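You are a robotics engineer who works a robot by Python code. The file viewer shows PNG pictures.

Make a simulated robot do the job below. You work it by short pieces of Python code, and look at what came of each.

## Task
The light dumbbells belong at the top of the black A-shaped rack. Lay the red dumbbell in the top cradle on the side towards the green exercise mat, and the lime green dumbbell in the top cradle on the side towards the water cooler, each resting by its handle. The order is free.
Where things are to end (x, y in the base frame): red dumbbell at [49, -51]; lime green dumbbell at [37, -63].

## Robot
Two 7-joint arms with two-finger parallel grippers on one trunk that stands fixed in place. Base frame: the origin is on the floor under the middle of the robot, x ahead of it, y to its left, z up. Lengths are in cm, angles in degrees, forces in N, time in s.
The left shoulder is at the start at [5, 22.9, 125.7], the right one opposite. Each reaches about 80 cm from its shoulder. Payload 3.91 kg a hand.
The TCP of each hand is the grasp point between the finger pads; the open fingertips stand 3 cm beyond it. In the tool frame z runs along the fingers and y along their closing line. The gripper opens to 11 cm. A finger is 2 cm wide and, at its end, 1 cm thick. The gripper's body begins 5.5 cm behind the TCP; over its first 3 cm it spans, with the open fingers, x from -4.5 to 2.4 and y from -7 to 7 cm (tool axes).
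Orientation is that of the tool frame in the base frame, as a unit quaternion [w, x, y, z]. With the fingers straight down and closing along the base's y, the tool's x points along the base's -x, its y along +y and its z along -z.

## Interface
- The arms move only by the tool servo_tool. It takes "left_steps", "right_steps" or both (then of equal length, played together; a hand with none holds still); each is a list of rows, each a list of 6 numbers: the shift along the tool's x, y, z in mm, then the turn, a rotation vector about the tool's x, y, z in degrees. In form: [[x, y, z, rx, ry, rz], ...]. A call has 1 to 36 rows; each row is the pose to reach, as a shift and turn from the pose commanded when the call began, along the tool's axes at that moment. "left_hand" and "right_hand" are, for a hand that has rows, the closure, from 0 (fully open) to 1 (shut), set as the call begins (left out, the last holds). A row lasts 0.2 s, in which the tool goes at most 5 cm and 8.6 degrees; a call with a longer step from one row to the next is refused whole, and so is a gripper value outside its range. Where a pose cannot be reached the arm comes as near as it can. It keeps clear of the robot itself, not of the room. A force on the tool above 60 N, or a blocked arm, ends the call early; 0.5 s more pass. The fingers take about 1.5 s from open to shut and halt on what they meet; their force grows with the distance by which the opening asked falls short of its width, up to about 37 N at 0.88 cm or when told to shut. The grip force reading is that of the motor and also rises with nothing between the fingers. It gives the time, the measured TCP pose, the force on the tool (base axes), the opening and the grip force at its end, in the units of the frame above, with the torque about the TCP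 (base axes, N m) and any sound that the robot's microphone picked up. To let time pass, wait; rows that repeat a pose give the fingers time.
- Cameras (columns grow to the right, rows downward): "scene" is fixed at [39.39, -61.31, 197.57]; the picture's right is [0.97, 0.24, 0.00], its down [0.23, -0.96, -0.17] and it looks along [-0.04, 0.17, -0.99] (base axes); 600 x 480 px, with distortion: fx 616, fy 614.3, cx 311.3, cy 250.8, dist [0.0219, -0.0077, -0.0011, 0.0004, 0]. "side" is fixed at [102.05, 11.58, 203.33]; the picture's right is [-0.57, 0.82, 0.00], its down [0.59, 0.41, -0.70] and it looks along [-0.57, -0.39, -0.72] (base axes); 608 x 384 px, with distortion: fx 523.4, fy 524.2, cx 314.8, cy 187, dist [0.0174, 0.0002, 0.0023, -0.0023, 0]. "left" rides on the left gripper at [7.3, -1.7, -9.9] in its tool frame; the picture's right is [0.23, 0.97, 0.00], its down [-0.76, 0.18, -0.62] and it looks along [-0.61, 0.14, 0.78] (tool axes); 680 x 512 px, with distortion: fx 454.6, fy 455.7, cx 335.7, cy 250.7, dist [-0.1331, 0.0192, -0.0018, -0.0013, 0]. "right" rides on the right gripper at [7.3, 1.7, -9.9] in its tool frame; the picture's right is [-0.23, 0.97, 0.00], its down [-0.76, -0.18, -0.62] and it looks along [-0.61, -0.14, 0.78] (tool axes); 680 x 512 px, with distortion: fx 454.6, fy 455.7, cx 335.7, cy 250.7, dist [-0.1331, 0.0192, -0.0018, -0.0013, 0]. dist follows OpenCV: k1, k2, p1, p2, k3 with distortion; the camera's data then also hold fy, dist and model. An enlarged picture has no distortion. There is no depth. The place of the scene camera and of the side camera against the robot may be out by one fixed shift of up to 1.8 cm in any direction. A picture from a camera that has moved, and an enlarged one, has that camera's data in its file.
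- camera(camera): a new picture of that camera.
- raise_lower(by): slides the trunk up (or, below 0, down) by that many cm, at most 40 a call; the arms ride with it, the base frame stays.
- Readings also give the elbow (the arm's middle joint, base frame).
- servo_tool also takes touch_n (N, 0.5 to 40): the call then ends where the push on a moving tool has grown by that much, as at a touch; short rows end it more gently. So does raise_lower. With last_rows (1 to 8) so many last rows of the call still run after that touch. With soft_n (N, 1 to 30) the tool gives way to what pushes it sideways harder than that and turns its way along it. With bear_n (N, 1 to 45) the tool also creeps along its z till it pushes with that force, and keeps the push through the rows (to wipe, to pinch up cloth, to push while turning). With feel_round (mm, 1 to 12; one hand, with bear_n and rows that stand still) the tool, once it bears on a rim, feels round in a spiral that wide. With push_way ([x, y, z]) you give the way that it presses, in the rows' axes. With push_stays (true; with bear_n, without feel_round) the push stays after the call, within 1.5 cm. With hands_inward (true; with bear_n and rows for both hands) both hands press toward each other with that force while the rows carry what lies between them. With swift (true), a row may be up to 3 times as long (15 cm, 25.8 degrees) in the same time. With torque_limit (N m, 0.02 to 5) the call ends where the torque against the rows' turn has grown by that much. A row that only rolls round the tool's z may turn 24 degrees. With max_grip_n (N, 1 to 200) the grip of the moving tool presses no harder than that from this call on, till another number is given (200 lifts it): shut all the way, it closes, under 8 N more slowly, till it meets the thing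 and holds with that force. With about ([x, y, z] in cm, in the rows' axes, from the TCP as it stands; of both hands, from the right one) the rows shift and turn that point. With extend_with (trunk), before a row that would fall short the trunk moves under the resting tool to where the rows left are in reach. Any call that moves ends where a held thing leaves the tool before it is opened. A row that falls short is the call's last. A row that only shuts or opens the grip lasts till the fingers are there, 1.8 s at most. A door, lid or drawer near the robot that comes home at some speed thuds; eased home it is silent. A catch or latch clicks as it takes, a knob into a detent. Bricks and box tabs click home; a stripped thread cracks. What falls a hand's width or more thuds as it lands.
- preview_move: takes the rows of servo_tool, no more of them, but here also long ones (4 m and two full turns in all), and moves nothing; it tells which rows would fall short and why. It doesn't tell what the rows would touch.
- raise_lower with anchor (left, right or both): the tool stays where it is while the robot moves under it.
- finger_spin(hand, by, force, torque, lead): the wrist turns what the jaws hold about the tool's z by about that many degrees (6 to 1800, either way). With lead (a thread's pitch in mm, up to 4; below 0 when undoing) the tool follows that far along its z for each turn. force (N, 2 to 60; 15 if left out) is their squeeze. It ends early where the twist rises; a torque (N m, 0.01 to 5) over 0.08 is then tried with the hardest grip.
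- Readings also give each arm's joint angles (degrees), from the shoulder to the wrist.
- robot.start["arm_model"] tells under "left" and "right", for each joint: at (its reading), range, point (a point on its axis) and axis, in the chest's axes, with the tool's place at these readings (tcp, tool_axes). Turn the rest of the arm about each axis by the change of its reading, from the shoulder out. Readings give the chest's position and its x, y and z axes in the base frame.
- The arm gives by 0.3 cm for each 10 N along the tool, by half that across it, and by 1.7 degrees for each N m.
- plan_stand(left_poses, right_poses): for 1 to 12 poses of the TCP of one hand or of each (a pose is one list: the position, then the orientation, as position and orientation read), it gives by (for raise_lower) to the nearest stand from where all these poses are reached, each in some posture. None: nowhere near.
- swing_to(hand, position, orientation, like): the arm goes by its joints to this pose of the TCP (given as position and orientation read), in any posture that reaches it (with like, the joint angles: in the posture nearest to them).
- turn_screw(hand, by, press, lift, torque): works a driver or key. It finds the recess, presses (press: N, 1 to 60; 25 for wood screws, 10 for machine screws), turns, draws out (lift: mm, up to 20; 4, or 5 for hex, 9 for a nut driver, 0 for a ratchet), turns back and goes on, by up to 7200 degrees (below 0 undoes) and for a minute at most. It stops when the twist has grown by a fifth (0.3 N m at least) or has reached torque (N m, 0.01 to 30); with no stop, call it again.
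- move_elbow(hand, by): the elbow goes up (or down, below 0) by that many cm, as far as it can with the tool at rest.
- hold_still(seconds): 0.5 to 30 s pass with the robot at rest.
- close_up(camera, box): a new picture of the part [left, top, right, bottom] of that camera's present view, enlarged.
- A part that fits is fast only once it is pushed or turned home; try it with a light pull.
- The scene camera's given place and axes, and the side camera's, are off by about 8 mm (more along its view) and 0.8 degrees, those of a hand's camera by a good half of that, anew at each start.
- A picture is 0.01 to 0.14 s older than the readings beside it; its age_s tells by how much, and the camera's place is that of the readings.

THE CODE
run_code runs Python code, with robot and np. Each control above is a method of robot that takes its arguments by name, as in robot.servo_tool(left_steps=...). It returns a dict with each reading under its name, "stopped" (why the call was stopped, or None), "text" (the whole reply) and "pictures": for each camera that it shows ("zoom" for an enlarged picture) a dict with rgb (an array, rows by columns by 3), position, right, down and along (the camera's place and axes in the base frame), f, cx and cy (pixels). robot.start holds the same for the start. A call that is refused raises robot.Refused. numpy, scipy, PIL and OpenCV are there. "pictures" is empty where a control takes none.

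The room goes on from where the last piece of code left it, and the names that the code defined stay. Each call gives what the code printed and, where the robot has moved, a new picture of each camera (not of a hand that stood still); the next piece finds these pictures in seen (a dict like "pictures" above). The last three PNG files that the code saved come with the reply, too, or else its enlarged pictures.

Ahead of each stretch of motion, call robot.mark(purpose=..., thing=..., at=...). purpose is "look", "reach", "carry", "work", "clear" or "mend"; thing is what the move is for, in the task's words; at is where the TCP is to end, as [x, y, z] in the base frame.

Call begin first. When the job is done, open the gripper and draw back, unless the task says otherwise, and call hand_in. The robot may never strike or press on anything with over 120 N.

Request:
begin()

```text
The code runs in /workdir/runs/start0.
time: 0.0
left_position: [35.24, -2.46, 137.37]
left_orientation: [0.0, 0.0, 1.0, -0.001]
left_contact_force: [-0.2, 0.1, -0.4]
left_torque: [0.01, 0.01, 0.0]
left_grip_width: 10.98
left_finger_force: 0.0
left_joint angles: [132.3, 7.6, -85.5, 77.9, -49.6, 106.3, -101.8]
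left_elbow: [27.77, 25.06, 146.48]
right_position: [19.45, -21.13, 139.93]
right_orientation: [0.0, 0.0, 1.0, 0.0]
right_contact_force: [-0.2, -0.6, 0.3]
right_torque: [0.01, -0.01, -0.04]
right_grip_width: 11.02
right_finger_force: 0.0
right_joint angles: [14.3, 138.4, 42.2, 114.7, -18.7, 104.9, -130.6]
right_elbow: [0.36, -42.79, 149.6]
trunk travel left (down, up): [-47.7, 2.6]
chest position: [-0.07, 0.03, 125.73]
chest axes: [[1.0, 0.0, 0.0], [0.0, 1.0, 0.0], [0.0, 0.0, 1.0]]
at 0 s; pictures: scene, right, left, side
```

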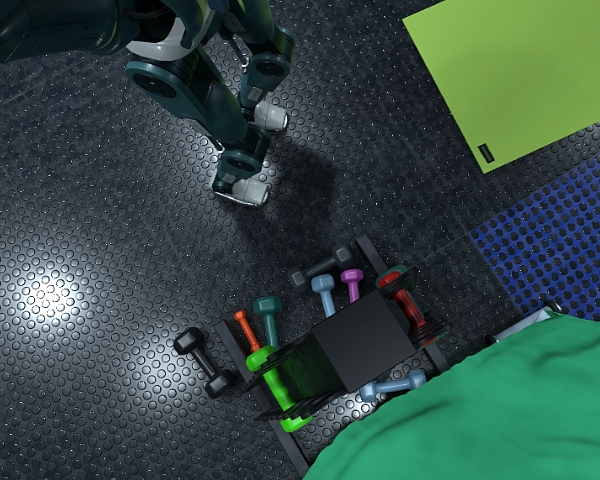

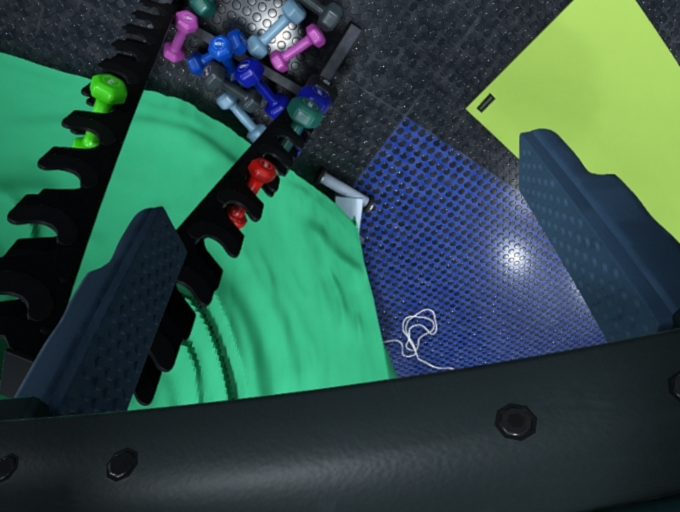

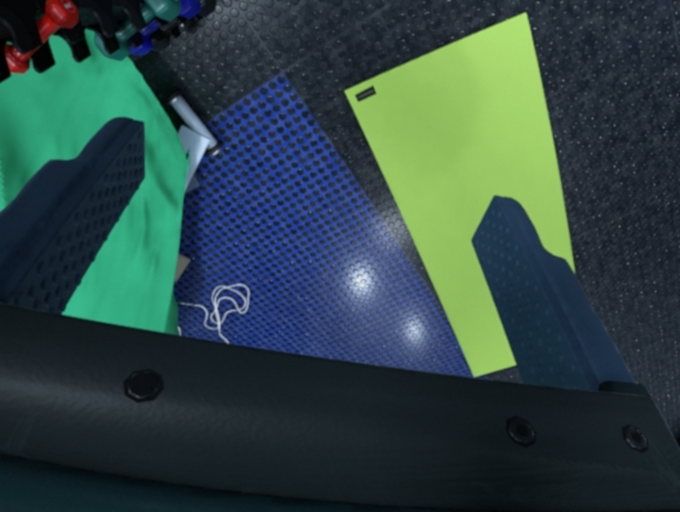

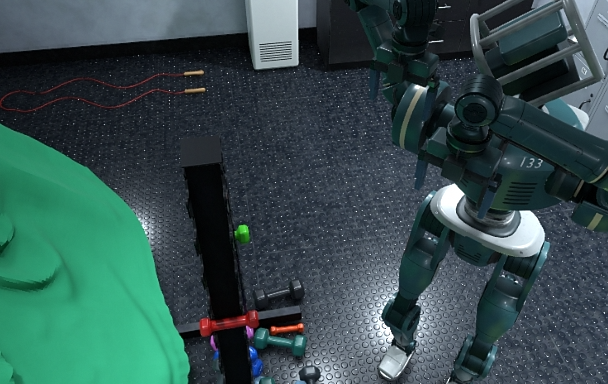

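```python
import json
from PIL import Image
print(robot.start.keys())
print(robot.start['arm_model'])
for k,v in robot.start['pictures'].items():
    print(k,{a:b for a,b in v.items() if a!='rgb'})
Z={}
def zoom(name,cam,box,gamma=None):
    r=robot.close_up(camera=cam,box=box)
    p=r['pictures']['zoom']
    Z[name]=p
    im=p['rgb']
    if gamma: im=(255*(im/255.)**gamma).astype(np.uint8)
    Image.fromarray(im).save(name+'.png')
    print(name,im.shape,{a:b for a,b in p.items() if a!='rgb'})
    return p
zoom('s1','scene',[220,230,470,450],0.6)
zoom('d1','side',[130,120,330,384],0.6)
zoom('r1','right',[0,0,380,410],0.6)
```

```text
dict_keys(['stopped', 'text', 'time', 'left_position', 'left_orientation', 'left_contact_force', 'left_torque', 'left_grip_width', 'left_finger_force', 'left_joint angles', 'left_elbow', 'right_position', 'right_orientation', 'right_contact_force', 'right_torque', 'right_grip_width', 'right_finger_force', 'right_joint angles', 'right_elbow', 'trunk travel left (down, up)', 'chest position', 'chest axes', 'pictures', 'arm_model'])
{'left': {'at': [132.27, 7.57, -85.55, 77.95, -49.62, 106.34, -101.83], 'range': [[-66.0, 170.0], [-23.0, 147.0], [-147.0, 147.0], [2.0, 144.0], [-164.0, 164.0], [-115.0, 115.0], [-172.0, 172.0]], 'point': [[5.0, 16.46, 0.0], [5.0, 22.9, 0.0], [11.82, 24.12, 6.2], [27.83, 25.01, 20.96], [31.14, 16.66, 24.91], [35.16, -2.49, 30.66], [35.16, -2.5, 25.16]], 'axis': [[0.0, -1.0, 0.0], [-0.6727, 0.0, 0.74], [-0.7335, -0.1317, -0.6668], [0.6782, -0.077, -0.7308], [-0.1971, 0.939, -0.2818], [0.9787, 0.2055, 0.0001], [-0.0002, 0.0005, 1.0]], 'slides': [False, False, False, False, False, False, False], 'tcp': [35.16, -2.5, 11.66], 'tool_axes': [[-1.0, -0.0004, -0.0002], [-0.0004, 1.0, -0.0005], [0.0002, -0.0005, -1.0]]}, 'right':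 {'at': [14.33, 138.43, 42.22, 114.68, -18.69, 104.86, -130.6], 'range': [[-66.0, 170.0], [-23.0, 147.0], [-147.0, 147.0], [2.0, 144.0], [-164.0, 164.0], [-115.0, 115.0], [-172.0, 172.0]], 'point': [[5.0, -16.46, 0.0], [5.0, -22.9, 0.0], [3.28, -29.07, 6.74], [0.47, -42.46, 23.7], [6.68, -36.2, 27.99], [19.51, -21.23, 33.23], [19.51, -21.23, 27.73]], 'axis': [[0.0, -1.0, 0.0], [-0.9689, 0.0, -0.2475], [-0.1852, -0.6635, 0.7249], [-0.7727, 0.554, 0.3097], [0.629, 0.7339, 0.2564], [-0.7593, 0.6507, 0.0], [0.0, 0.0, -1.0]], 'slides': [False, False, False, False, False, False, False], 'tcp': [19.51, -21.23, 14.23], 'tool_axes': [[-1.0, 0.0, 0.0], [0.0, 1.0, 0.0], [0.0, 0.0, -1.0]]}}
scene {'position': array([ 39.39, -61.31, 197.57]), 'right': array([0.9713, 0.2378, 0.    ]), 'down': array([ 0.2343, -0.9568, -0.172 ]), 'along': array([-0.0409,  0.1671, -0.9851]), 'f': 616.0, 'cx': 311.3, 'cy': 250.8, 'fy': 614.3, 'dist': array([ 0.0219, -0.0077, -0.0011,  0.0004,  0.    ]), 'model': 'radial', 'age_s': 0.104}
right {'position': array([ 12.31, -19.4 , 149.73]), 'right': array([ 2.270e-01,  9.739e-01, -5.000e-04]), 'down': array([ 0.7619, -0.1772,  0.623 ]), 'along': array([ 0.6067, -0.1418, -0.7821]), 'f': 454.6, 'cx': 335.7, 'cy': 250.7, 'fy': 455.7, 'dist': array([-0.1331,  0.0192, -0.0018, -0.0013,  0.    ]), 'model': 'radial', 'age_s': 0.021}
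left {'position': array([ 27.85,  -4.13, 147.16]), 'right': array([-2.285e-01,  9.735e-01,  1.000e-04]), 'down': array([0.7612, 0.1787, 0.6235]), 'along': array([ 0.6069,  0.1425, -0.7819]), 'f': 454.6, 'cx': 335.7, 'cy': 250.7, 'fy': 455.7, 'dist': array([-0.1331,  0.0192, -0.0018, -0.0013,  0.    ]), 'model': 'radial', 'age_s': 0.044}
side {'position': array([102.05,  11.58, 203.33]), 'right': array([-0.5652,  0.825 ,  0.    ]), 'down': array([ 0.5922,  0.4057, -0.6963]), 'along': array([-0.5744, -0.3935, -0.7178]), 'f': 523.4, 'cx': 314.8, 'cy': 187.0, 'fy': 524.2, 'dist': array([ 0.0174,  0.0002,  0.0023, -0.0023,  0.    ]), 'model': 'radial', 'age_s': 0.061}
s1 (479, 600, 3) {'position': array([ 39.39, -61.31, 197.57]), 'right': array([0.9713, 0.2378, 0.    ]), 'down': array([ 0.2343, -0.9568, -0.172 ]), 'along': array([-0.0409,  0.1671, -0.9851]), 'f': 1338.5, 'cx': 227.0, 'cy': 45.1, 'age_s': 0.104}
d1 (384, 608, 3) {'position': array([102.05,  11.58, 203.33]), 'right': array([-0.5652,  0.825 ,  0.    ]), 'down': array([ 0.5922,  0.4057, -0.6963]), 'along': array([-0.5744, -0.3935, -0.7178]), 'f': 765.1, 'cx': 427.3, 'cy': 97.7, 'age_s': 0.061}
r1 (513, 680, 3) {'position': array([ 12.31, -19.4 , 149.73]), 'right': array([ 2.270e-01,  9.739e-01, -5.000e-04]), 'down': array([ 0.7619, -0.1772,  0.623 ]), 'along': array([ 0.6067, -0.1418, -0.7821]), 'f': 508.7, 'cx': 451.2, 'cy': 315.8, 'age_s': 0.021}
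at 0 s; pictures: s1.png, d1.png, r1.png
```

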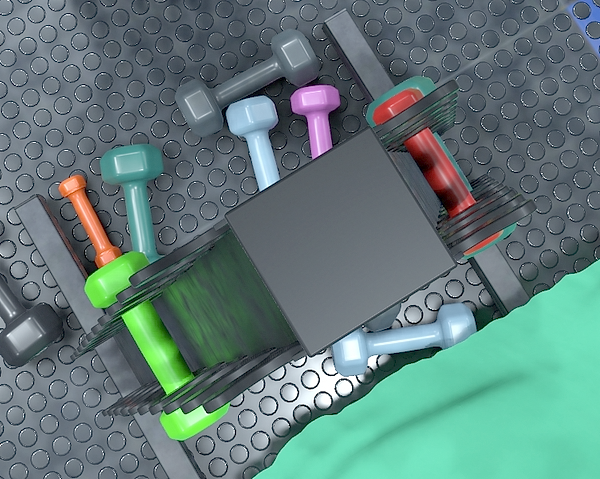

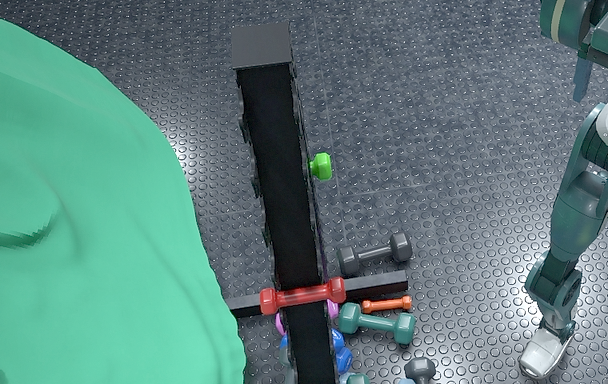

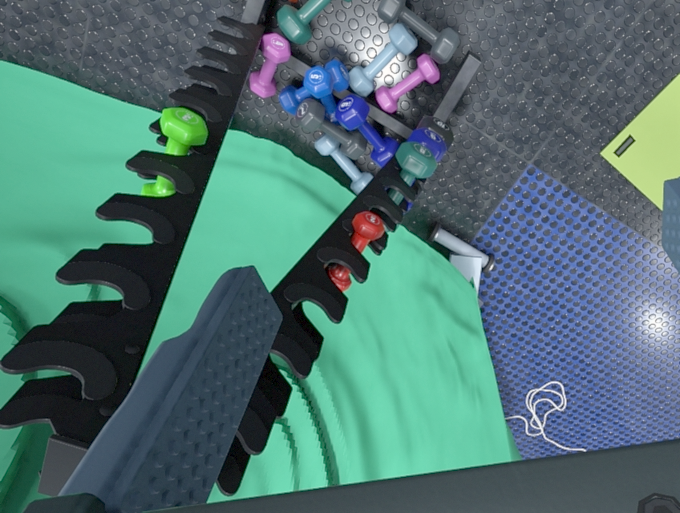

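```python
zoom('r2','right',[0,50,170,200],0.5)
zoom('r3','right',[0,190,200,410],0.5)
zoom('r4','right',[150,130,310,300],0.5)
```

```text
r2 (513, 680, 3) {'position': array([ 12.31, -19.4 , 149.73]), 'right': array([ 2.270e-01,  9.739e-01, -5.000e-04]), 'down': array([ 0.7619, -0.1772,  0.623 ]), 'along': array([ 0.6067, -0.1418, -0.7821]), 'f': 1367.4, 'cx': 1154.6, 'cy': 667.6, 'age_s': 0.021}
r3 (513, 680, 3) {'position': array([ 12.31, -19.4 , 149.73]), 'right': array([ 2.270e-01,  9.739e-01, -5.000e-04]), 'down': array([ 0.7619, -0.1772,  0.623 ]), 'along': array([ 0.6067, -0.1418, -0.7821]), 'f': 966.9, 'cx': 857.6, 'cy': 138.1, 'age_s': 0.021}
r4 (513, 680, 3) {'position': array([ 12.31, -19.4 , 149.73]), 'right': array([ 2.270e-01,  9.739e-01, -5.000e-04]), 'down': array([ 0.7619, -0.1772,  0.623 ]), 'along': array([ 0.6067, -0.1418, -0.7821]), 'f': 1337.5, 'cx': 659.2, 'cy': 364.5, 'age_s': 0.021}
at 0 s; pictures: r2.png, r3.png, r4.png
```

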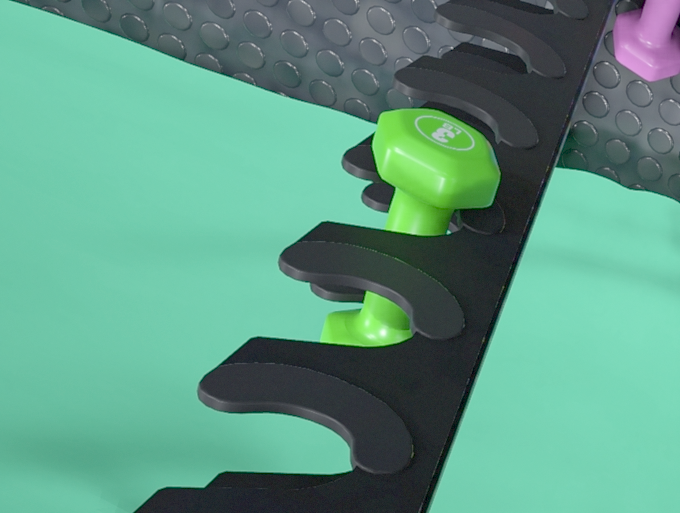

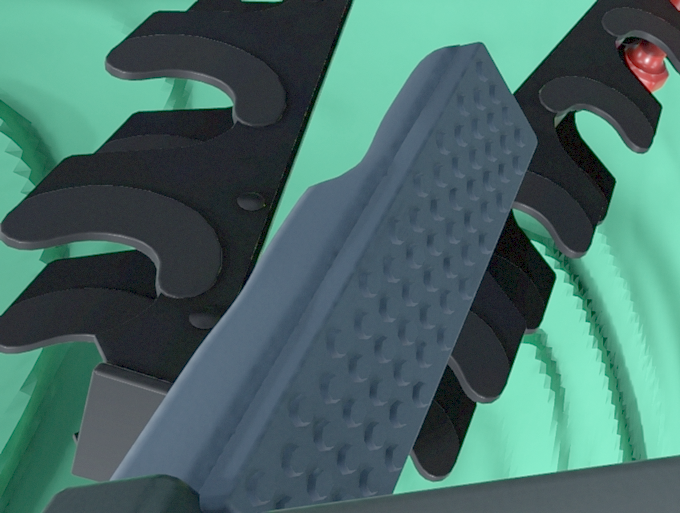

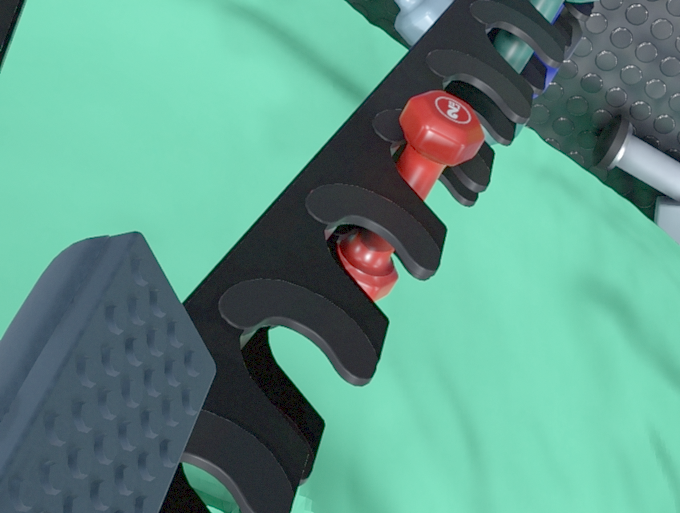

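```python
zoom('d2','side',[150,125,260,210],0.45)
zoom('d3','side',[165,195,275,280],0.45)
zoom('d4','side',[175,280,285,360],0.5)
```

```text
d2 (384, 608, 3) {'position': array([102.05,  11.58, 203.33]), 'right': array([-0.5652,  0.825 ,  0.    ]), 'down': array([ 0.5922,  0.4057, -0.6963]), 'along': array([-0.5744, -0.3935, -0.7178]), 'f': 2368.4, 'cx': 799.2, 'cy': 280.1, 'age_s': 0.061}
d3 (384, 608, 3) {'position': array([102.05,  11.58, 203.33]), 'right': array([-0.5652,  0.825 ,  0.    ]), 'down': array([ 0.5922,  0.4057, -0.6963]), 'along': array([-0.5744, -0.3935, -0.7178]), 'f': 2370.6, 'cx': 731.8, 'cy': -35.6, 'age_s': 0.061}
d4 (384, 608, 3) {'position': array([102.05,  11.58, 203.33]), 'right': array([-0.5652,  0.825 ,  0.    ]), 'down': array([ 0.5922,  0.4057, -0.6963]), 'along': array([-0.5744, -0.3935, -0.7178]), 'f': 2525.6, 'cx': 711.0, 'cy': -445.9, 'age_s': 0.061}
at 0 s; pictures: d2.png, d3.png, d4.png
```

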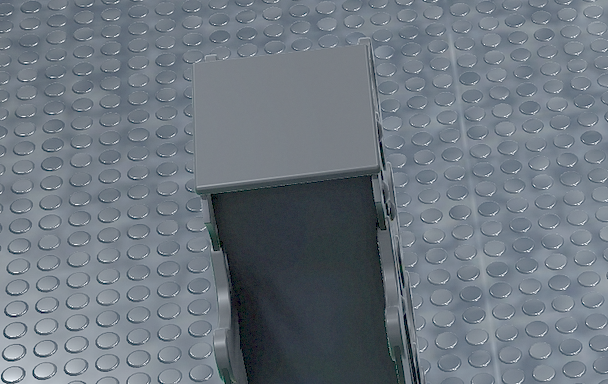

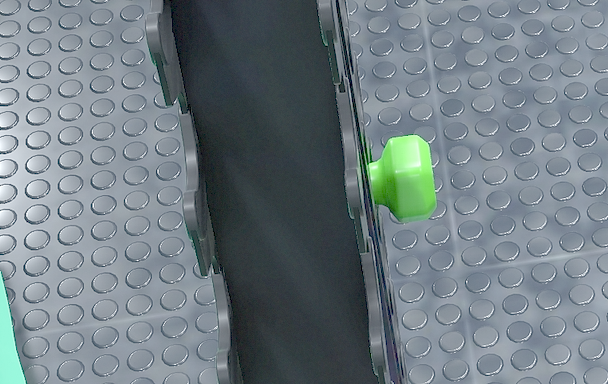

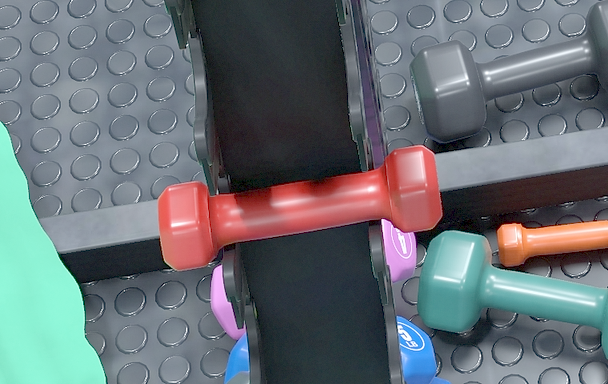

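```python
zoom('s2','scene',[235,330,355,440],0.5)
zoom('s3','scene',[355,255,465,365],0.5)
zoom('l1','left',[0,0,150,110],0.5)
```

```text
s2 (479, 600, 3) {'position': array([ 39.39, -61.31, 197.57]), 'right': array([0.9713, 0.2378, 0.    ]), 'down': array([ 0.2343, -0.9568, -0.172 ]), 'along': array([-0.0409,  0.1671, -0.9851]), 'f': 2676.1, 'cx': 370.7, 'cy': -344.9, 'age_s': 0.104}
s3 (479, 600, 3) {'position': array([ 39.39, -61.31, 197.57]), 'right': array([0.9713, 0.2378, 0.    ]), 'down': array([ 0.2343, -0.9568, -0.172 ]), 'along': array([-0.0409,  0.1671, -0.9851]), 'f': 2674.1, 'cx': -128.0, 'cy': -18.3, 'age_s': 0.104}
l1 (513, 680, 3) {'position': array([ 27.85,  -4.13, 147.16]), 'right': array([-2.285e-01,  9.735e-01,  1.000e-04]), 'down': array([0.7612, 0.1787, 0.6235]), 'along': array([ 0.6069,  0.1425, -0.7819]), 'f': 1648.2, 'cx': 1376.1, 'cy': 1031.1, 'age_s': 0.044}
at 0 s; pictures: s2.png, s3.png, l1.png
```

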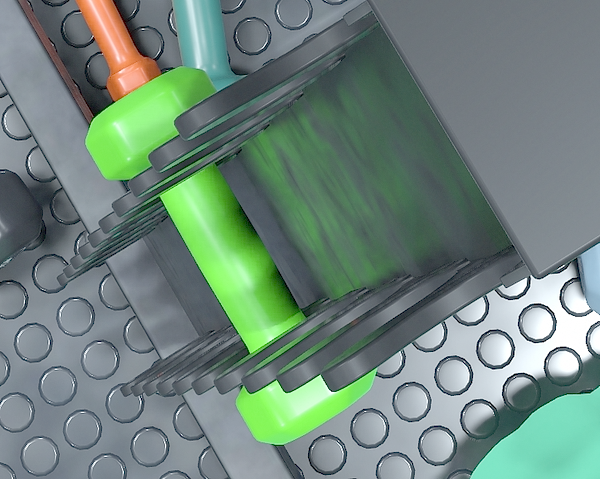

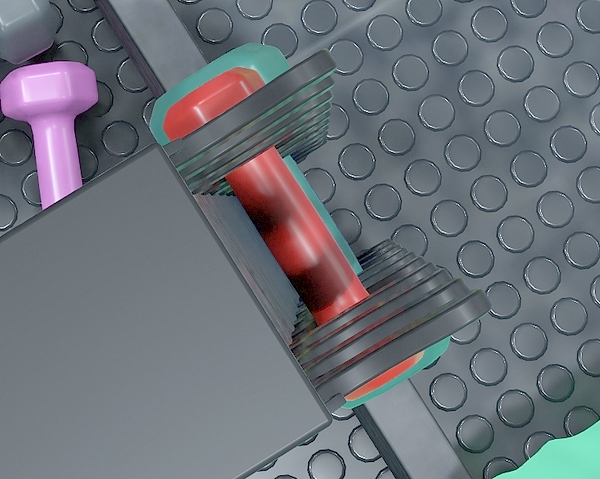

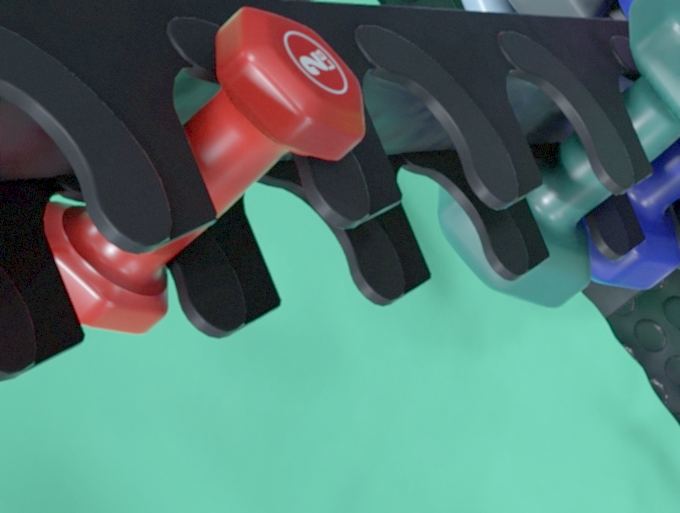

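```python
import cv2
np.set_printoptions(precision=2,suppress=True)
def ray(p,uv):
    u,v=uv
    if 'dist' in p:
        K=np.array([[p['f'],0,p['cx']],[0,p['fy'],p['cy']],[0,0,1]])
        x,y=cv2.undistortPoints(np.array([[[u,v]]],float),K,np.array(p['dist']))[0,0]
    else:
        x=(u-p['cx'])/p['f'];y=(v-p['cy'])/p['f']
    d=x*np.array(p['right'])+y*np.array(p['down'])+np.array(p['along'])
    return np.array(p['position']),d/np.linalg.norm(d)
def proj(p,X):
    X=np.atleast_2d(X)-p['position']
    x=X@p['right']/(X@p['along']);y=X@p['down']/(X@p['along'])
    if 'dist' in p:
        k1,k2,p1,p2,k3=p['dist'];r2=x*x+y*y;s=1+k1*r2+k2*r2*r2
        x,y=x*s+2*p1*x*y+p2*(r2+2*x*x),y*s+p1*(r2+2*y*y)+2*p2*x*y
    return np.c_[x*p['f']+p['cx'],y*p.get('fy',p['f'])+p['cy']]
def tri(*obs):
    A=np.zeros((3,3));b=np.zeros(3);R=[]
    for n,uv in obs:
        o,d=ray(Z[n] if isinstance(n,str) else n,uv);M=np.eye(3)-np.outer(d,d);A+=M;b+=M@o;R.append((o,M))
    X=np.linalg.solve(A,b)
    return X,[round(float(np.linalg.norm(M@(X-o))),2) for o,M in R]
C=[]
for a,b in [((369,127),(379,168)),((456,263),(196,187)),((308,356),(193,61)),((226,213),(369,45))]:
    X,e=tri(('s1',a),('d2',b));print(X,e);C.append(X)
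C=np.array(C);print(C.mean(0),[np.linalg.norm(C[i]-C[i-1]) for i in range(4)])
u=(C[0]+C[1]-C[2]-C[3]);print(np.degrees(np.arctan2(u[1],u[0])))
v=(C[0]+C[3]-C[2]-C[1]);print(np.degrees(np.arctan2(v[1],v[0])))
print('red near head',tri(('d4',(413,189)),('r4',(441,128)),('l1',(290,84)),('s3',(215,112))))
print('red far head',tri(('d4',(185,225)),('r4',(367,268)),('l1',(105,268))))
print('lime near head',tri(('d3',(409,178)),('r2',(436,160)),('s2',(152,124))))
print('lime far head',tri(('r2',(368,345)),('s2',(305,390))))
```

```text
[ 45.01 -51.73 125.68] [0.13, 0.13]
[ 51.07 -57.74 125.94] [0.17, 0.17]
[ 44.58 -64.28 126.01] [0.19, 0.19]
[ 38.61 -58.04 125.87] [0.11, 0.11]
[ 44.82 -57.95 125.87] [np.float64(8.99306540377486), np.float64(8.540790477492356), np.float64(9.213975626802236), np.float64(8.636560734176847)]
44.88894960336067
134.52058025061146
red near head (array([ 49.89, -43.2 ,  73.66]), [1.58, 0.86, 1.35, 1.52])
red far head (array([ 58.72, -52.67,  72.76]), [1.75, 1.46, 0.91])
lime near head (array([ 28.8 , -64.36,  74.1 ]), [1.51, 1.45, 1.14])
lime far head (array([ 38.26, -74.25,  71.72]), [1.22, 1.22])
at 0 s; pictures: none, as the robot has not moved
```

```python
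zoom('s4','scene',[440,130,560,250],0.7)
zoom('r5','right',[385,60,515,150],0.7)
zoom('l2','left',[265,45,395,125],0.7)
```

```text
s4 (479, 600, 3) {'position': array([ 39.39, -61.31, 197.57]), 'right': array([0.97, 0.24, 0.  ]), 'down': array([ 0.23, -0.96, -0.17]), 'along': array([-0.04,  0.17, -0.99]), 'f': 2455.3, 'cx': -449.6, 'cy': 481.3, 'age_s': 0.104}
r5 (513, 680, 3) {'position': array([ 12.31, -19.4 , 149.73]), 'right': array([ 0.23,  0.97, -0.  ]), 'down': array([ 0.76, -0.18,  0.62]), 'along': array([ 0.61, -0.14, -0.78]), 'f': 2235.4, 'cx': -244.7, 'cy': 994.5, 'age_s': 0.021}
l2 (513, 680, 3) {'position': array([ 27.85,  -4.13, 147.16]), 'right': array([-0.23,  0.97,  0.  ]), 'down': array([0.76, 0.18, 0.62]), 'along': array([ 0.61,  0.14, -0.78]), 'f': 2310.1, 'cx': 369.2, 'cy': 1114.4, 'age_s': 0.044}
at 0 s; pictures: s4.png, r5.png, l2.png
```

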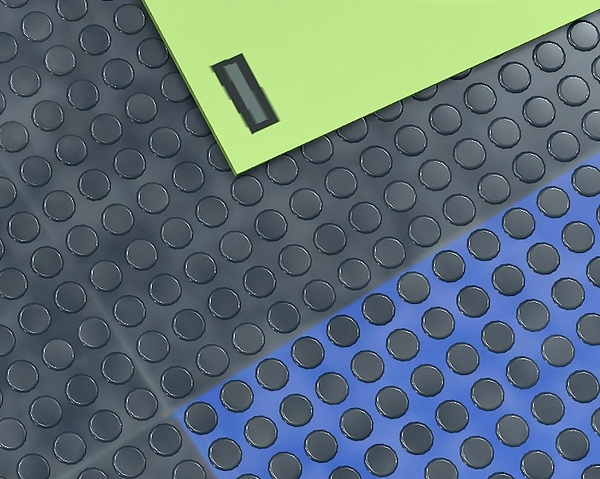

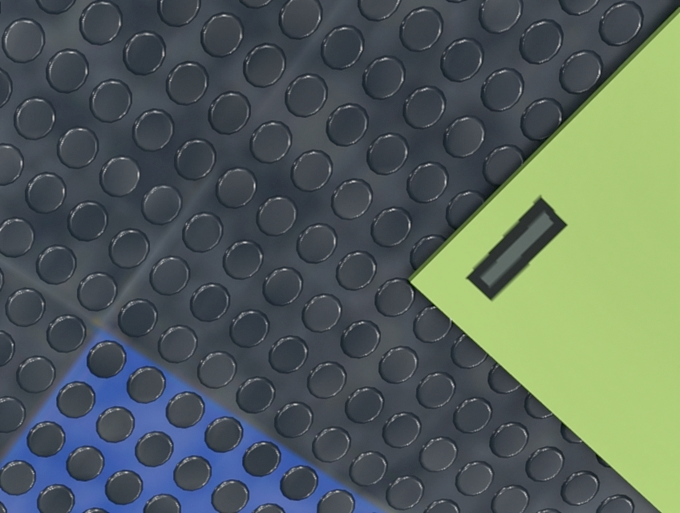

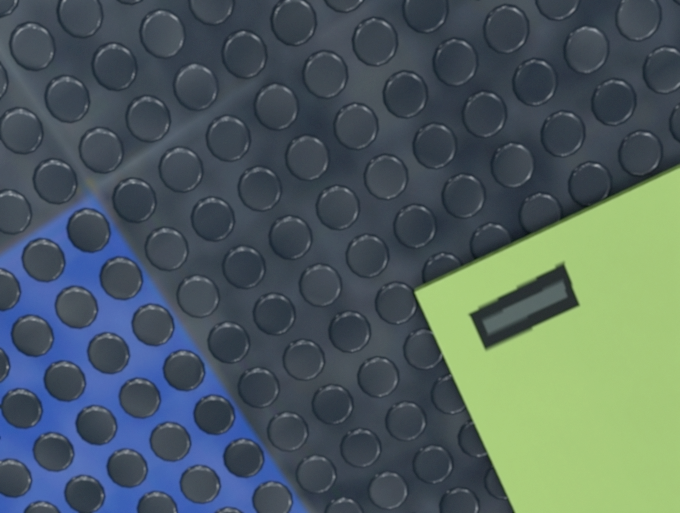

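```python
zoom('s5','scene',[280,225,390,315],0.6)
zoom('r6','right',[240,0,370,95],0.6)
zoom('d5','side',[240,270,340,384],0.6)
```

```text
s5 (479, 600, 3) {'position': array([ 39.39, -61.31, 197.57]), 'right': array([0.97, 0.24, 0.  ]), 'down': array([ 0.23, -0.96, -0.17]), 'along': array([-0.04,  0.17, -0.99]), 'f': 3266.1, 'cx': 174.3, 'cy': 137.1, 'age_s': 0.104}
r6 (513, 680, 3) {'position': array([ 12.31, -19.4 , 149.73]), 'right': array([ 0.23,  0.97, -0.  ]), 'down': array([ 0.76, -0.18,  0.62]), 'along': array([ 0.61, -0.14, -0.78]), 'f': 2244.3, 'cx': 497.9, 'cy': 1291.1, 'age_s': 0.021}
d5 (384, 608, 3) {'position': array([102.05,  11.58, 203.33]), 'right': array([-0.57,  0.82,  0.  ]), 'down': array([ 0.59,  0.41, -0.7 ]), 'along': array([-0.57, -0.39, -0.72]), 'f': 1777.1, 'cx': 387.6, 'cy': -280.7, 'age_s': 0.061}
at 0 s; pictures: s5.png, r6.png, d5.png
```

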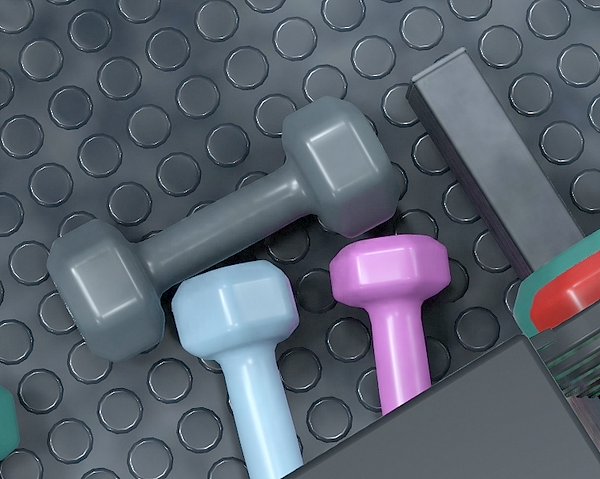

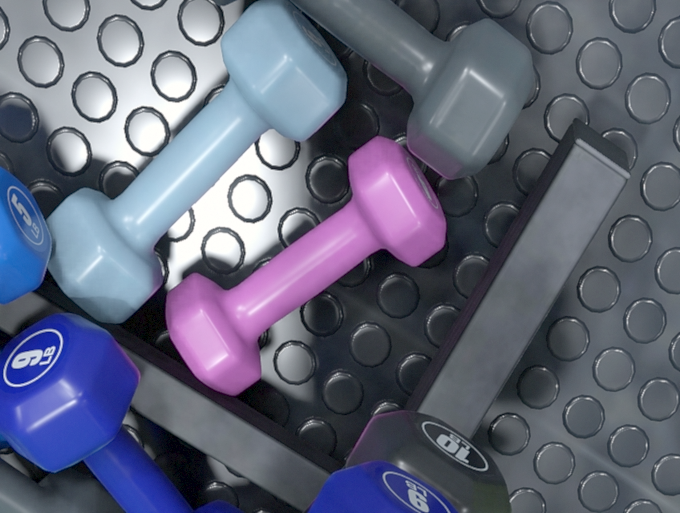

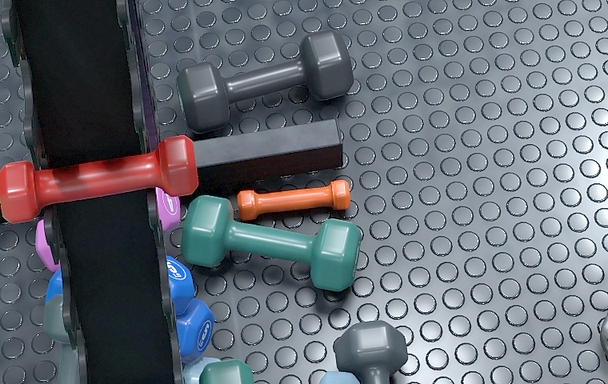

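```python
zoom('d6','side',[345,10,475,135],0.6)
zoom('d7','side',[400,100,530,230],0.6)
zoom('s6','scene',[165,285,295,405],0.6)
```

```text
d6 (384, 608, 3) {'position': array([102.05,  11.58, 203.33]), 'right': array([-0.57,  0.82,  0.  ]), 'down': array([ 0.59,  0.41, -0.7 ]), 'along': array([-0.57, -0.39, -0.72]), 'f': 1608.1, 'cx': 11.2, 'cy': 543.4, 'age_s': 0.061}
d7 (384, 608, 3) {'position': array([102.05,  11.58, 203.33]), 'right': array([-0.57,  0.82,  0.  ]), 'down': array([ 0.59,  0.41, -0.7 ]), 'along': array([-0.57, -0.39, -0.72]), 'f': 1547.8, 'cx': -140.4, 'cy': 257.2, 'age_s': 0.061}
s6 (479, 600, 3) {'position': array([ 39.39, -61.31, 197.57]), 'right': array([0.97, 0.24, 0.  ]), 'down': array([ 0.23, -0.96, -0.17]), 'along': array([-0.04,  0.17, -0.99]), 'f': 2451.9, 'cx': 623.2, 'cy': -136.5, 'age_s': 0.104}
at 0 s; pictures: d6.png, d7.png, s6.png
```

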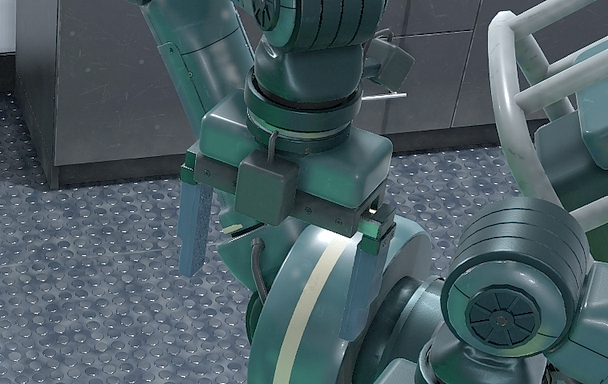

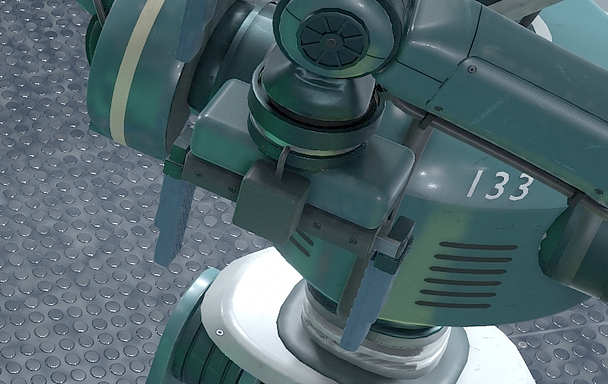

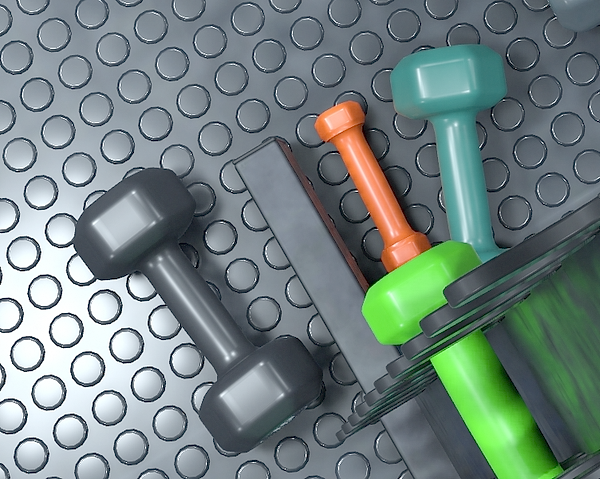

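```python
from scipy.spatial.transform import Rotation as Rot
from scipy.optimize import least_squares
S=robot.start
for k in ['scene','side','left','right']: Z[k]=S['pictures'][k]
def q2R(q): return Rot.from_quat([q[1],q[2],q[3],q[0]]).as_matrix()
def R2q(R):
    q=Rot.from_matrix(R).as_quat();return [float(q[3]),float(q[0]),float(q[1]),float(q[2])]
def toolpt(h,p,s=S): return np.array(s[h+'_position'])+q2R(s[h+'_orientation'])@np.array(p)
for h in ['right','left']:
    for p in [(1,-5.5,3),(-1,-5.5,3),(1,5.5,3),(-1,5.5,3)]:
        print(h,p,proj(Z[h],toolpt(h,p)))
print(proj(Z['d6'],[toolpt('right',(-1,-6,3)),toolpt('right',(-1,6,3))]))
print(proj(Z['d7'],[toolpt('left',(-1,-6,3)),toolpt('left',(-1,6,3))]))
def camof(n):
    if n in('scene','side','left','right'):return n
    return {'s':'scene','d':'side','l':'left','r':'right'}[n[0]]
P={
'mat':([('s4',(238,174)),('r5',(415,284)),('l2',(415,291))],None,2),
'lab':([('s4',(244,93)),('r5',(517,248)),('l2',(525,306))],None,1.5),
'st0':([('s4',(200,418)),('r5',(107,358)),('l2',(88,230))],0,1.5),
'st5':([('s4',(378,310)),('r5',(299,482)),('l2',(243,458))],0,1.5),
'mat2':([('scene',(402,19.5)),('left',(527,12))],None,1.2),
'f1':([('s5',(412,79)),('r6',(577,139))],None,2.5),
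'f2':([('s5',(464,48)),('r6',(629,173))],None,2.5),
'g1':([('s5',(342,157)),('r6',(482,95))],None,2.5),
'f3':([('s6',(233,162)),('d5',(336,119))],None,2),
'f4':([('s6',(276,137)),('d5',(342,143))],None,2),
'b1':([('s6',(122,214)),('d5',(329,52))],None,2),
'b2':([('s6',(248,391)),('d5',(203,82))],None,2),
't1':([('s6',(446,76)),('d5',(339,241))],None,2),
'g2':([('s5',(97,283)),('d5',(372,337))],None,2),
'c0':([('s1',(369,127)),('d2',(379,168))],None,2),
'c1':([('s1',(456,263)),('d2',(196,187))],None,2),
'c2':([('s1',(308,356)),('d2',(193,61)),('r3',(72,475))],None,2),
'c3':([('s1',(226,213)),('d2',(369,45)),('r3',(95,368))],None,2),
'rn':([('d4',(413,189)),('r4',(441,128)),('l1',(290,84))],None,3),
'rlab':([('r4',(452,110)),('l1',(315,63))],None,1.5),
'ln':([('d3',(409,178)),('r2',(436,160)),('s2',(152,124))],None,4),
}
FIX=[('d6',(186,275),toolpt('right',(-1,-6,3)),3),('d6',(347,339),toolpt('right',(-1,6,3)),3),
('d7',(161,264),toolpt('left',(-1,-6,3)),3),('d7',(348,349),toolpt('left',(-1,6,3)),3)]
cams=['scene','side','left','right']
def adj(p,e):
    q=dict(p);B=np.array([p['right'],p['down'],p['along']]).T
    B2=B@Rot.from_rotvec(np.radians(e[:3])).as_matrix()
    q['right'],q['down'],q['along']=B2.T;q['position']=np.array(p['position'])+B@e[3:6]
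    return q
def getcam(n,x):
    c=camof(n);i=cams.index(c);q=adj(Z[n],x[6*i:6*i+6])
    if i<2:q['position']=q['position']+x[24:27]
    return q
def BA():
    names=list(P)
    x0=np.r_[np.zeros(27),np.concatenate([tri(*P[k][0])[0] for k in names])]
    def res(x,v=False):
        r=[x[0:3]/.5,x[3:6]/np.array([.45,.45,.7]),x[6:9]/.5,x[9:12]/np.array([.45,.45,.7]),x[12:15]/.3,x[15:18]/.3,x[18:21]/.3,x[21:24]/.3,x[24:27]/.9]
        cc={}
        def g(n):
            if n not in cc: cc[n]=getcam(n,x)
            return cc[n]
        for j,k in enumerate(names):
            X=x[27+3*j:30+3*j];obs,z,s=P[k]
            e=[(proj(g(n),X)[0]-uv) for n,uv in obs]
            r+= [a/s for a in e]
            if z is not None:r.append([(X[2]-z)/.15])
            if v:print(k,X,np.round(np.concatenate(e),1))
        for n,uv,X,s in FIX:
            e=proj(g(n),X)[0]-uv;r.append(e/s)
            if v:print('fix',n,e)
        return np.concatenate(r)
    so=least_squares(res,x0);res(so.x,True);print(so.x[:24].reshape(4,6),so.x[24:27],so.cost)
    cov=np.linalg.inv(so.jac.T@so.jac);sd=np.sqrt(np.diag(cov))
    print('sd',{k:sd[27+3*j:30+3*j] for j,k in enumerate(names) if k in('c3','rn','ln')})
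    return so.x[:27],{k:so.x[27+3*j:30+3*j] for j,k in enumerate(names)}
E,W=BA()
```

```text
right (1, -5.5, 3) [[165.33 189.59]]
right (-1, -5.5, 3) [[189.94 236.78]]
right (1, 5.5, 3) [[504.89 117.83]]
right (-1, 5.5, 3) [[505.82 175.19]]
left (1, -5.5, 3) [[163.23 124.53]]
left (-1, -5.5, 3) [[162.57 181.01]]
left (1, 5.5, 3) [[500.3  195.56]]
left (-1, 5.5, 3) [[476.25 241.84]]
[[219.01 282.71]
 [379.91 345.53]]
[[195.53 271.89]
 [382.37 356.22]]
mat [77.18 10.92  1.27] [-0.2 -1.4 -2.1 -1.5  0.2  2. ]
lab [76.44 17.88  1.05] [ 0.6 -0.1  0.3 -0.1 -0.4 -0.4]
st0 [78.46 -9.81 -0.  ] [-0.3  0.2  0.2  0.5  0.2 -0.2]
st5 [90.86  2.54  0.  ] [-0.4  0.5  0.7  0.5 -0.  -0.3]
mat2 [39.23 59.83 -1.5 ] [ 0.4 -0.1 -0.  -0.4]
f1 [ 41.42 -21.69   5.68] [-0.1  0.1  0.1  0.1]
f2 [ 43.98 -19.06   5.29] [-0.7  0.4  0.7  0.5]
g1 [ 38.48 -26.72   2.56] [ 0.4 -0.2 -0.3 -0.2]
f3 [  4.83 -58.63   6.51] [ 0.1  0.2  0.4 -0.1]
f4 [  7.6  -55.94   7.05] [-0.3 -0.4 -0.8  0.2]
b1 [ -2.11 -64.52   7.95] [ 0.3  0.5  0.9 -0.3]
b2 [ 10.87 -74.95   8.44] [ 0.3  0.4  0.9 -0.2]
t1 [ 19.29 -48.28   8.39] [-0.6 -0.9 -1.7  0.5]
g2 [ 26.31 -38.32   7.6 ] [ 0.4  0.5  1.3 -0.4]
c0 [ 43.24 -50.68 124.18] [-0. -0. -0.  0.]
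c1 [ 49.39 -56.76 124.46] [ 0.3  0.4  0.4 -0.1]
c2 [ 42.84 -63.33 124.53] [ 1.1 -0.7 -0.3  0.1 -0.8 -0.6]
c3 [ 36.66 -57.12 124.34] [-1.7 -0.2 -1.2 -0.9  1.4  0.2]
rn [ 49.   -42.17  74.21] [ 0.6 -0.  -1.  -0.6  0.   0.7]
rlab [ 47.94 -41.01  74.4 ] [-0.1  0.3  0.1 -0.1]
ln [ 27.59 -63.12  74.4 ] [ 0.4  1.1 -1.4  0.2  0.3 -0.4]
fix d6 [0.99 1.52]
fix d6 [-0.25  0.41]
fix d7 [0.98 1.07]
fix d7 [-0.98  0.02]
[[-0.08 -0.6  -0.05 -0.33 -0.28  0.02]
 [-0.02  0.62 -0.05 -0.1   0.23 -0.15]
 [-0.37  0.14  0.01  0.1   0.13  0.18]
 [ 0.04  0.02 -0.19  0.02 -0.11  0.26]] [-0.66  0.89 -0.3 ] 10.377397449985338
sd {'c3': array([0.24, 0.26, 0.26]), 'rn': array([0.32, 0.32, 0.47]), 'ln': array([0.32, 0.35, 0.57])}
at 0 s; pictures: none, as the robot has not moved
```

```python
del P['g1']
P['mat2']=(P['mat2'][0],1.1,1.2)
E,W=BA()
C=np.array([W['c%d'%i] for i in range(4)]);c0=C.mean(0);print(c0)
print('foot dir',np.degrees(np.arctan2(*(W['f2']-W['f3'])[[1,0]])))
u=(C[0]+C[1]-C[2]-C[3]);print(np.degrees(np.arctan2(u[1],u[0])))
yaw=np.radians(45.0)
U=np.array([np.cos(yaw),np.sin(yaw),0]);V=np.array([-np.sin(yaw),np.cos(yaw),0]);ZZ=np.array([0,0,1.]);O=np.array([c0[0],c0[1],0])
def w(u,v,z): return O+np.multiply.outer(u,U)+np.multiply.outer(v,V)+np.multiply.outer(z,ZZ)
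def rk(X): X=np.array(X)-O;return np.stack([X@U,X@V,X@ZZ],-1)
for k in W: print(k,rk(W[k]))
def rectify(p,v,ur,zr,s,name,gamma=0.5,grid=True):
    uu,zz=np.meshgrid(np.arange(ur[0],ur[1],1/s),np.arange(zr[1],zr[0],-1/s))
    X=w(uu.ravel(),np.full(uu.size,v),zz.ravel());uv=proj(p,X).astype(np.float32)
    im=cv2.remap(p['rgb'],uv[:,0].reshape(uu.shape),uv[:,1].reshape(uu.shape),cv2.INTER_CUBIC)
    im=(255*(im/255.)**gamma).astype(np.uint8).copy()
    if grid:
        for a in range(int(np.ceil(ur[0])),int(ur[1])+1):
            for b in range(int(np.ceil(zr[0])),int(zr[1])+1):
                pt=(int(round((a-ur[0])*s)),int(round((zr[1]-b)*s)))
                cv2.circle(im,pt,2 if (a%5==0 and b%5==0) else 0,(255,255,0),-1)
                if a%5==0 and b%5==0: cv2.putText(im,'%d,%d'%(a,b),(pt[0]+3,pt[1]-3),0,0.35,(255,255,0),1)
    if name: Image.fromarray(im).save(name+'.png')
    return im
rectify(getcam('r3',E),4.5,(-17,17),(100,128),22,'a1')
rectify(getcam('r2',E),4.5,(-25,-3),(66,100),22,'a2')
a=rectify(getcam('r4',E),4.5,(3,25),(66,100),22,None);b=rectify(getcam('l1',E),4.5,(3,25),(66,100),22,None)
Image.fromarray(np.hstack([a,b])).save('a3.png')
```

```text
mat [77.14 10.94  1.36] [-0.3 -1.4 -2.1 -1.5  0.3  2. ]
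lab [76.39 17.9   1.16] [ 0.5 -0.   0.3 -0.1 -0.3 -0.4]
st0 [78.45 -9.77  0.  ] [-0.2  0.3  0.2  0.5  0.3 -0.3]
st5 [90.85  2.58  0.  ] [-0.4  0.7  0.7  0.4  0.1 -0.2]
mat2 [39.07 58.57  1.1 ] [ 0.3 -0.7 -0.5 -0.3]
f1 [ 41.38 -21.65   5.73] [ 0.1 -0.  -0.1 -0. ]
f2 [ 43.95 -19.02   5.34] [-0.6  0.3  0.5  0.3]
f3 [  4.72 -58.62   6.28] [ 0.2  0.2  0.4 -0.1]
f4 [  7.5  -55.93   6.83] [-0.3 -0.4 -0.8  0.2]
b1 [ -2.24 -64.53   7.71] [ 0.4  0.5  1.  -0.3]
b2 [ 10.77 -74.98   8.19] [ 0.3  0.4  0.9 -0.2]
t1 [ 19.22 -48.25   8.19] [-0.6 -0.9 -1.6  0.4]
g2 [ 26.25 -38.28   7.42] [ 0.4  0.6  1.3 -0.4]
c0 [ 43.26 -50.68 124.16] [ 0.  0.  0. -0.]
c1 [ 49.42 -56.77 124.44] [ 0.2  0.3  0.3 -0. ]
c2 [ 42.85 -63.37 124.5 ] [ 1.  -0.8 -0.4  0.1 -0.8 -0.6]
c3 [ 36.67 -57.14 124.31] [-1.7 -0.1 -1.1 -0.9  1.4  0.2]
rn [ 49.01 -42.15  74.17] [ 0.5 -0.  -0.9 -0.6 -0.   0.7]
rlab [ 47.95 -41.01  74.32] [-0.1  0.3  0.1 -0.1]
ln [ 27.58 -63.13  74.33] [ 0.3  1.1 -1.5 -0.1  0.6 -0.5]
fix d6 [1.15 1.6 ]
fix d6 [-0.22  0.53]
fix d7 [1.03 1.02]
fix d7 [-1.12 -0.04]
[[-0.06 -0.62 -0.04 -0.35 -0.28 -0.05]
 [-0.03  0.65 -0.08 -0.12  0.25 -0.16]
 [-0.37  0.15  0.01  0.11  0.1   0.21]
 [ 0.04  0.03 -0.17  0.03 -0.11  0.25]] [-0.6   0.86 -0.23] 10.616724491563327
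sd {'c3': array([0.24, 0.26, 0.26]), 'rn': array([0.32, 0.32, 0.47]), 'ln': array([0.32, 0.35, 0.58])}
[ 43.05 -56.99 124.35]
foot dir 45.27247622519829
44.77797607038426
mat [72.14 23.93  1.36]
lab [76.53 29.38  1.16]
st0 [58.42  8.36  0.  ]
st5 [75.92  8.32  0.  ]
mat2 [78.9  84.53  1.1 ]
f1 [23.81 26.17  5.73]
f2 [27.49 26.21  5.34]
f3 [-28.25  25.95   6.28]
f4 [-24.39  25.89   6.83]
b1 [-37.35  26.7    7.71]
b2 [-35.54  10.11   8.19]
t1 [-10.67  23.04   8.19]
g2 [ 1.35 25.12  7.42]
c0 [  4.61   4.31 124.16]
c1 [  4.66  -4.35 124.44]
c2 [ -4.65  -4.37 124.5 ]
c3 [ -4.62   4.4  124.31]
rn [14.7   6.28 74.17]
rlab [14.77  7.84 74.32]
ln [-15.29   6.6   74.33]
at 0 s; pictures: a1.png, a2.png, a3.png
```

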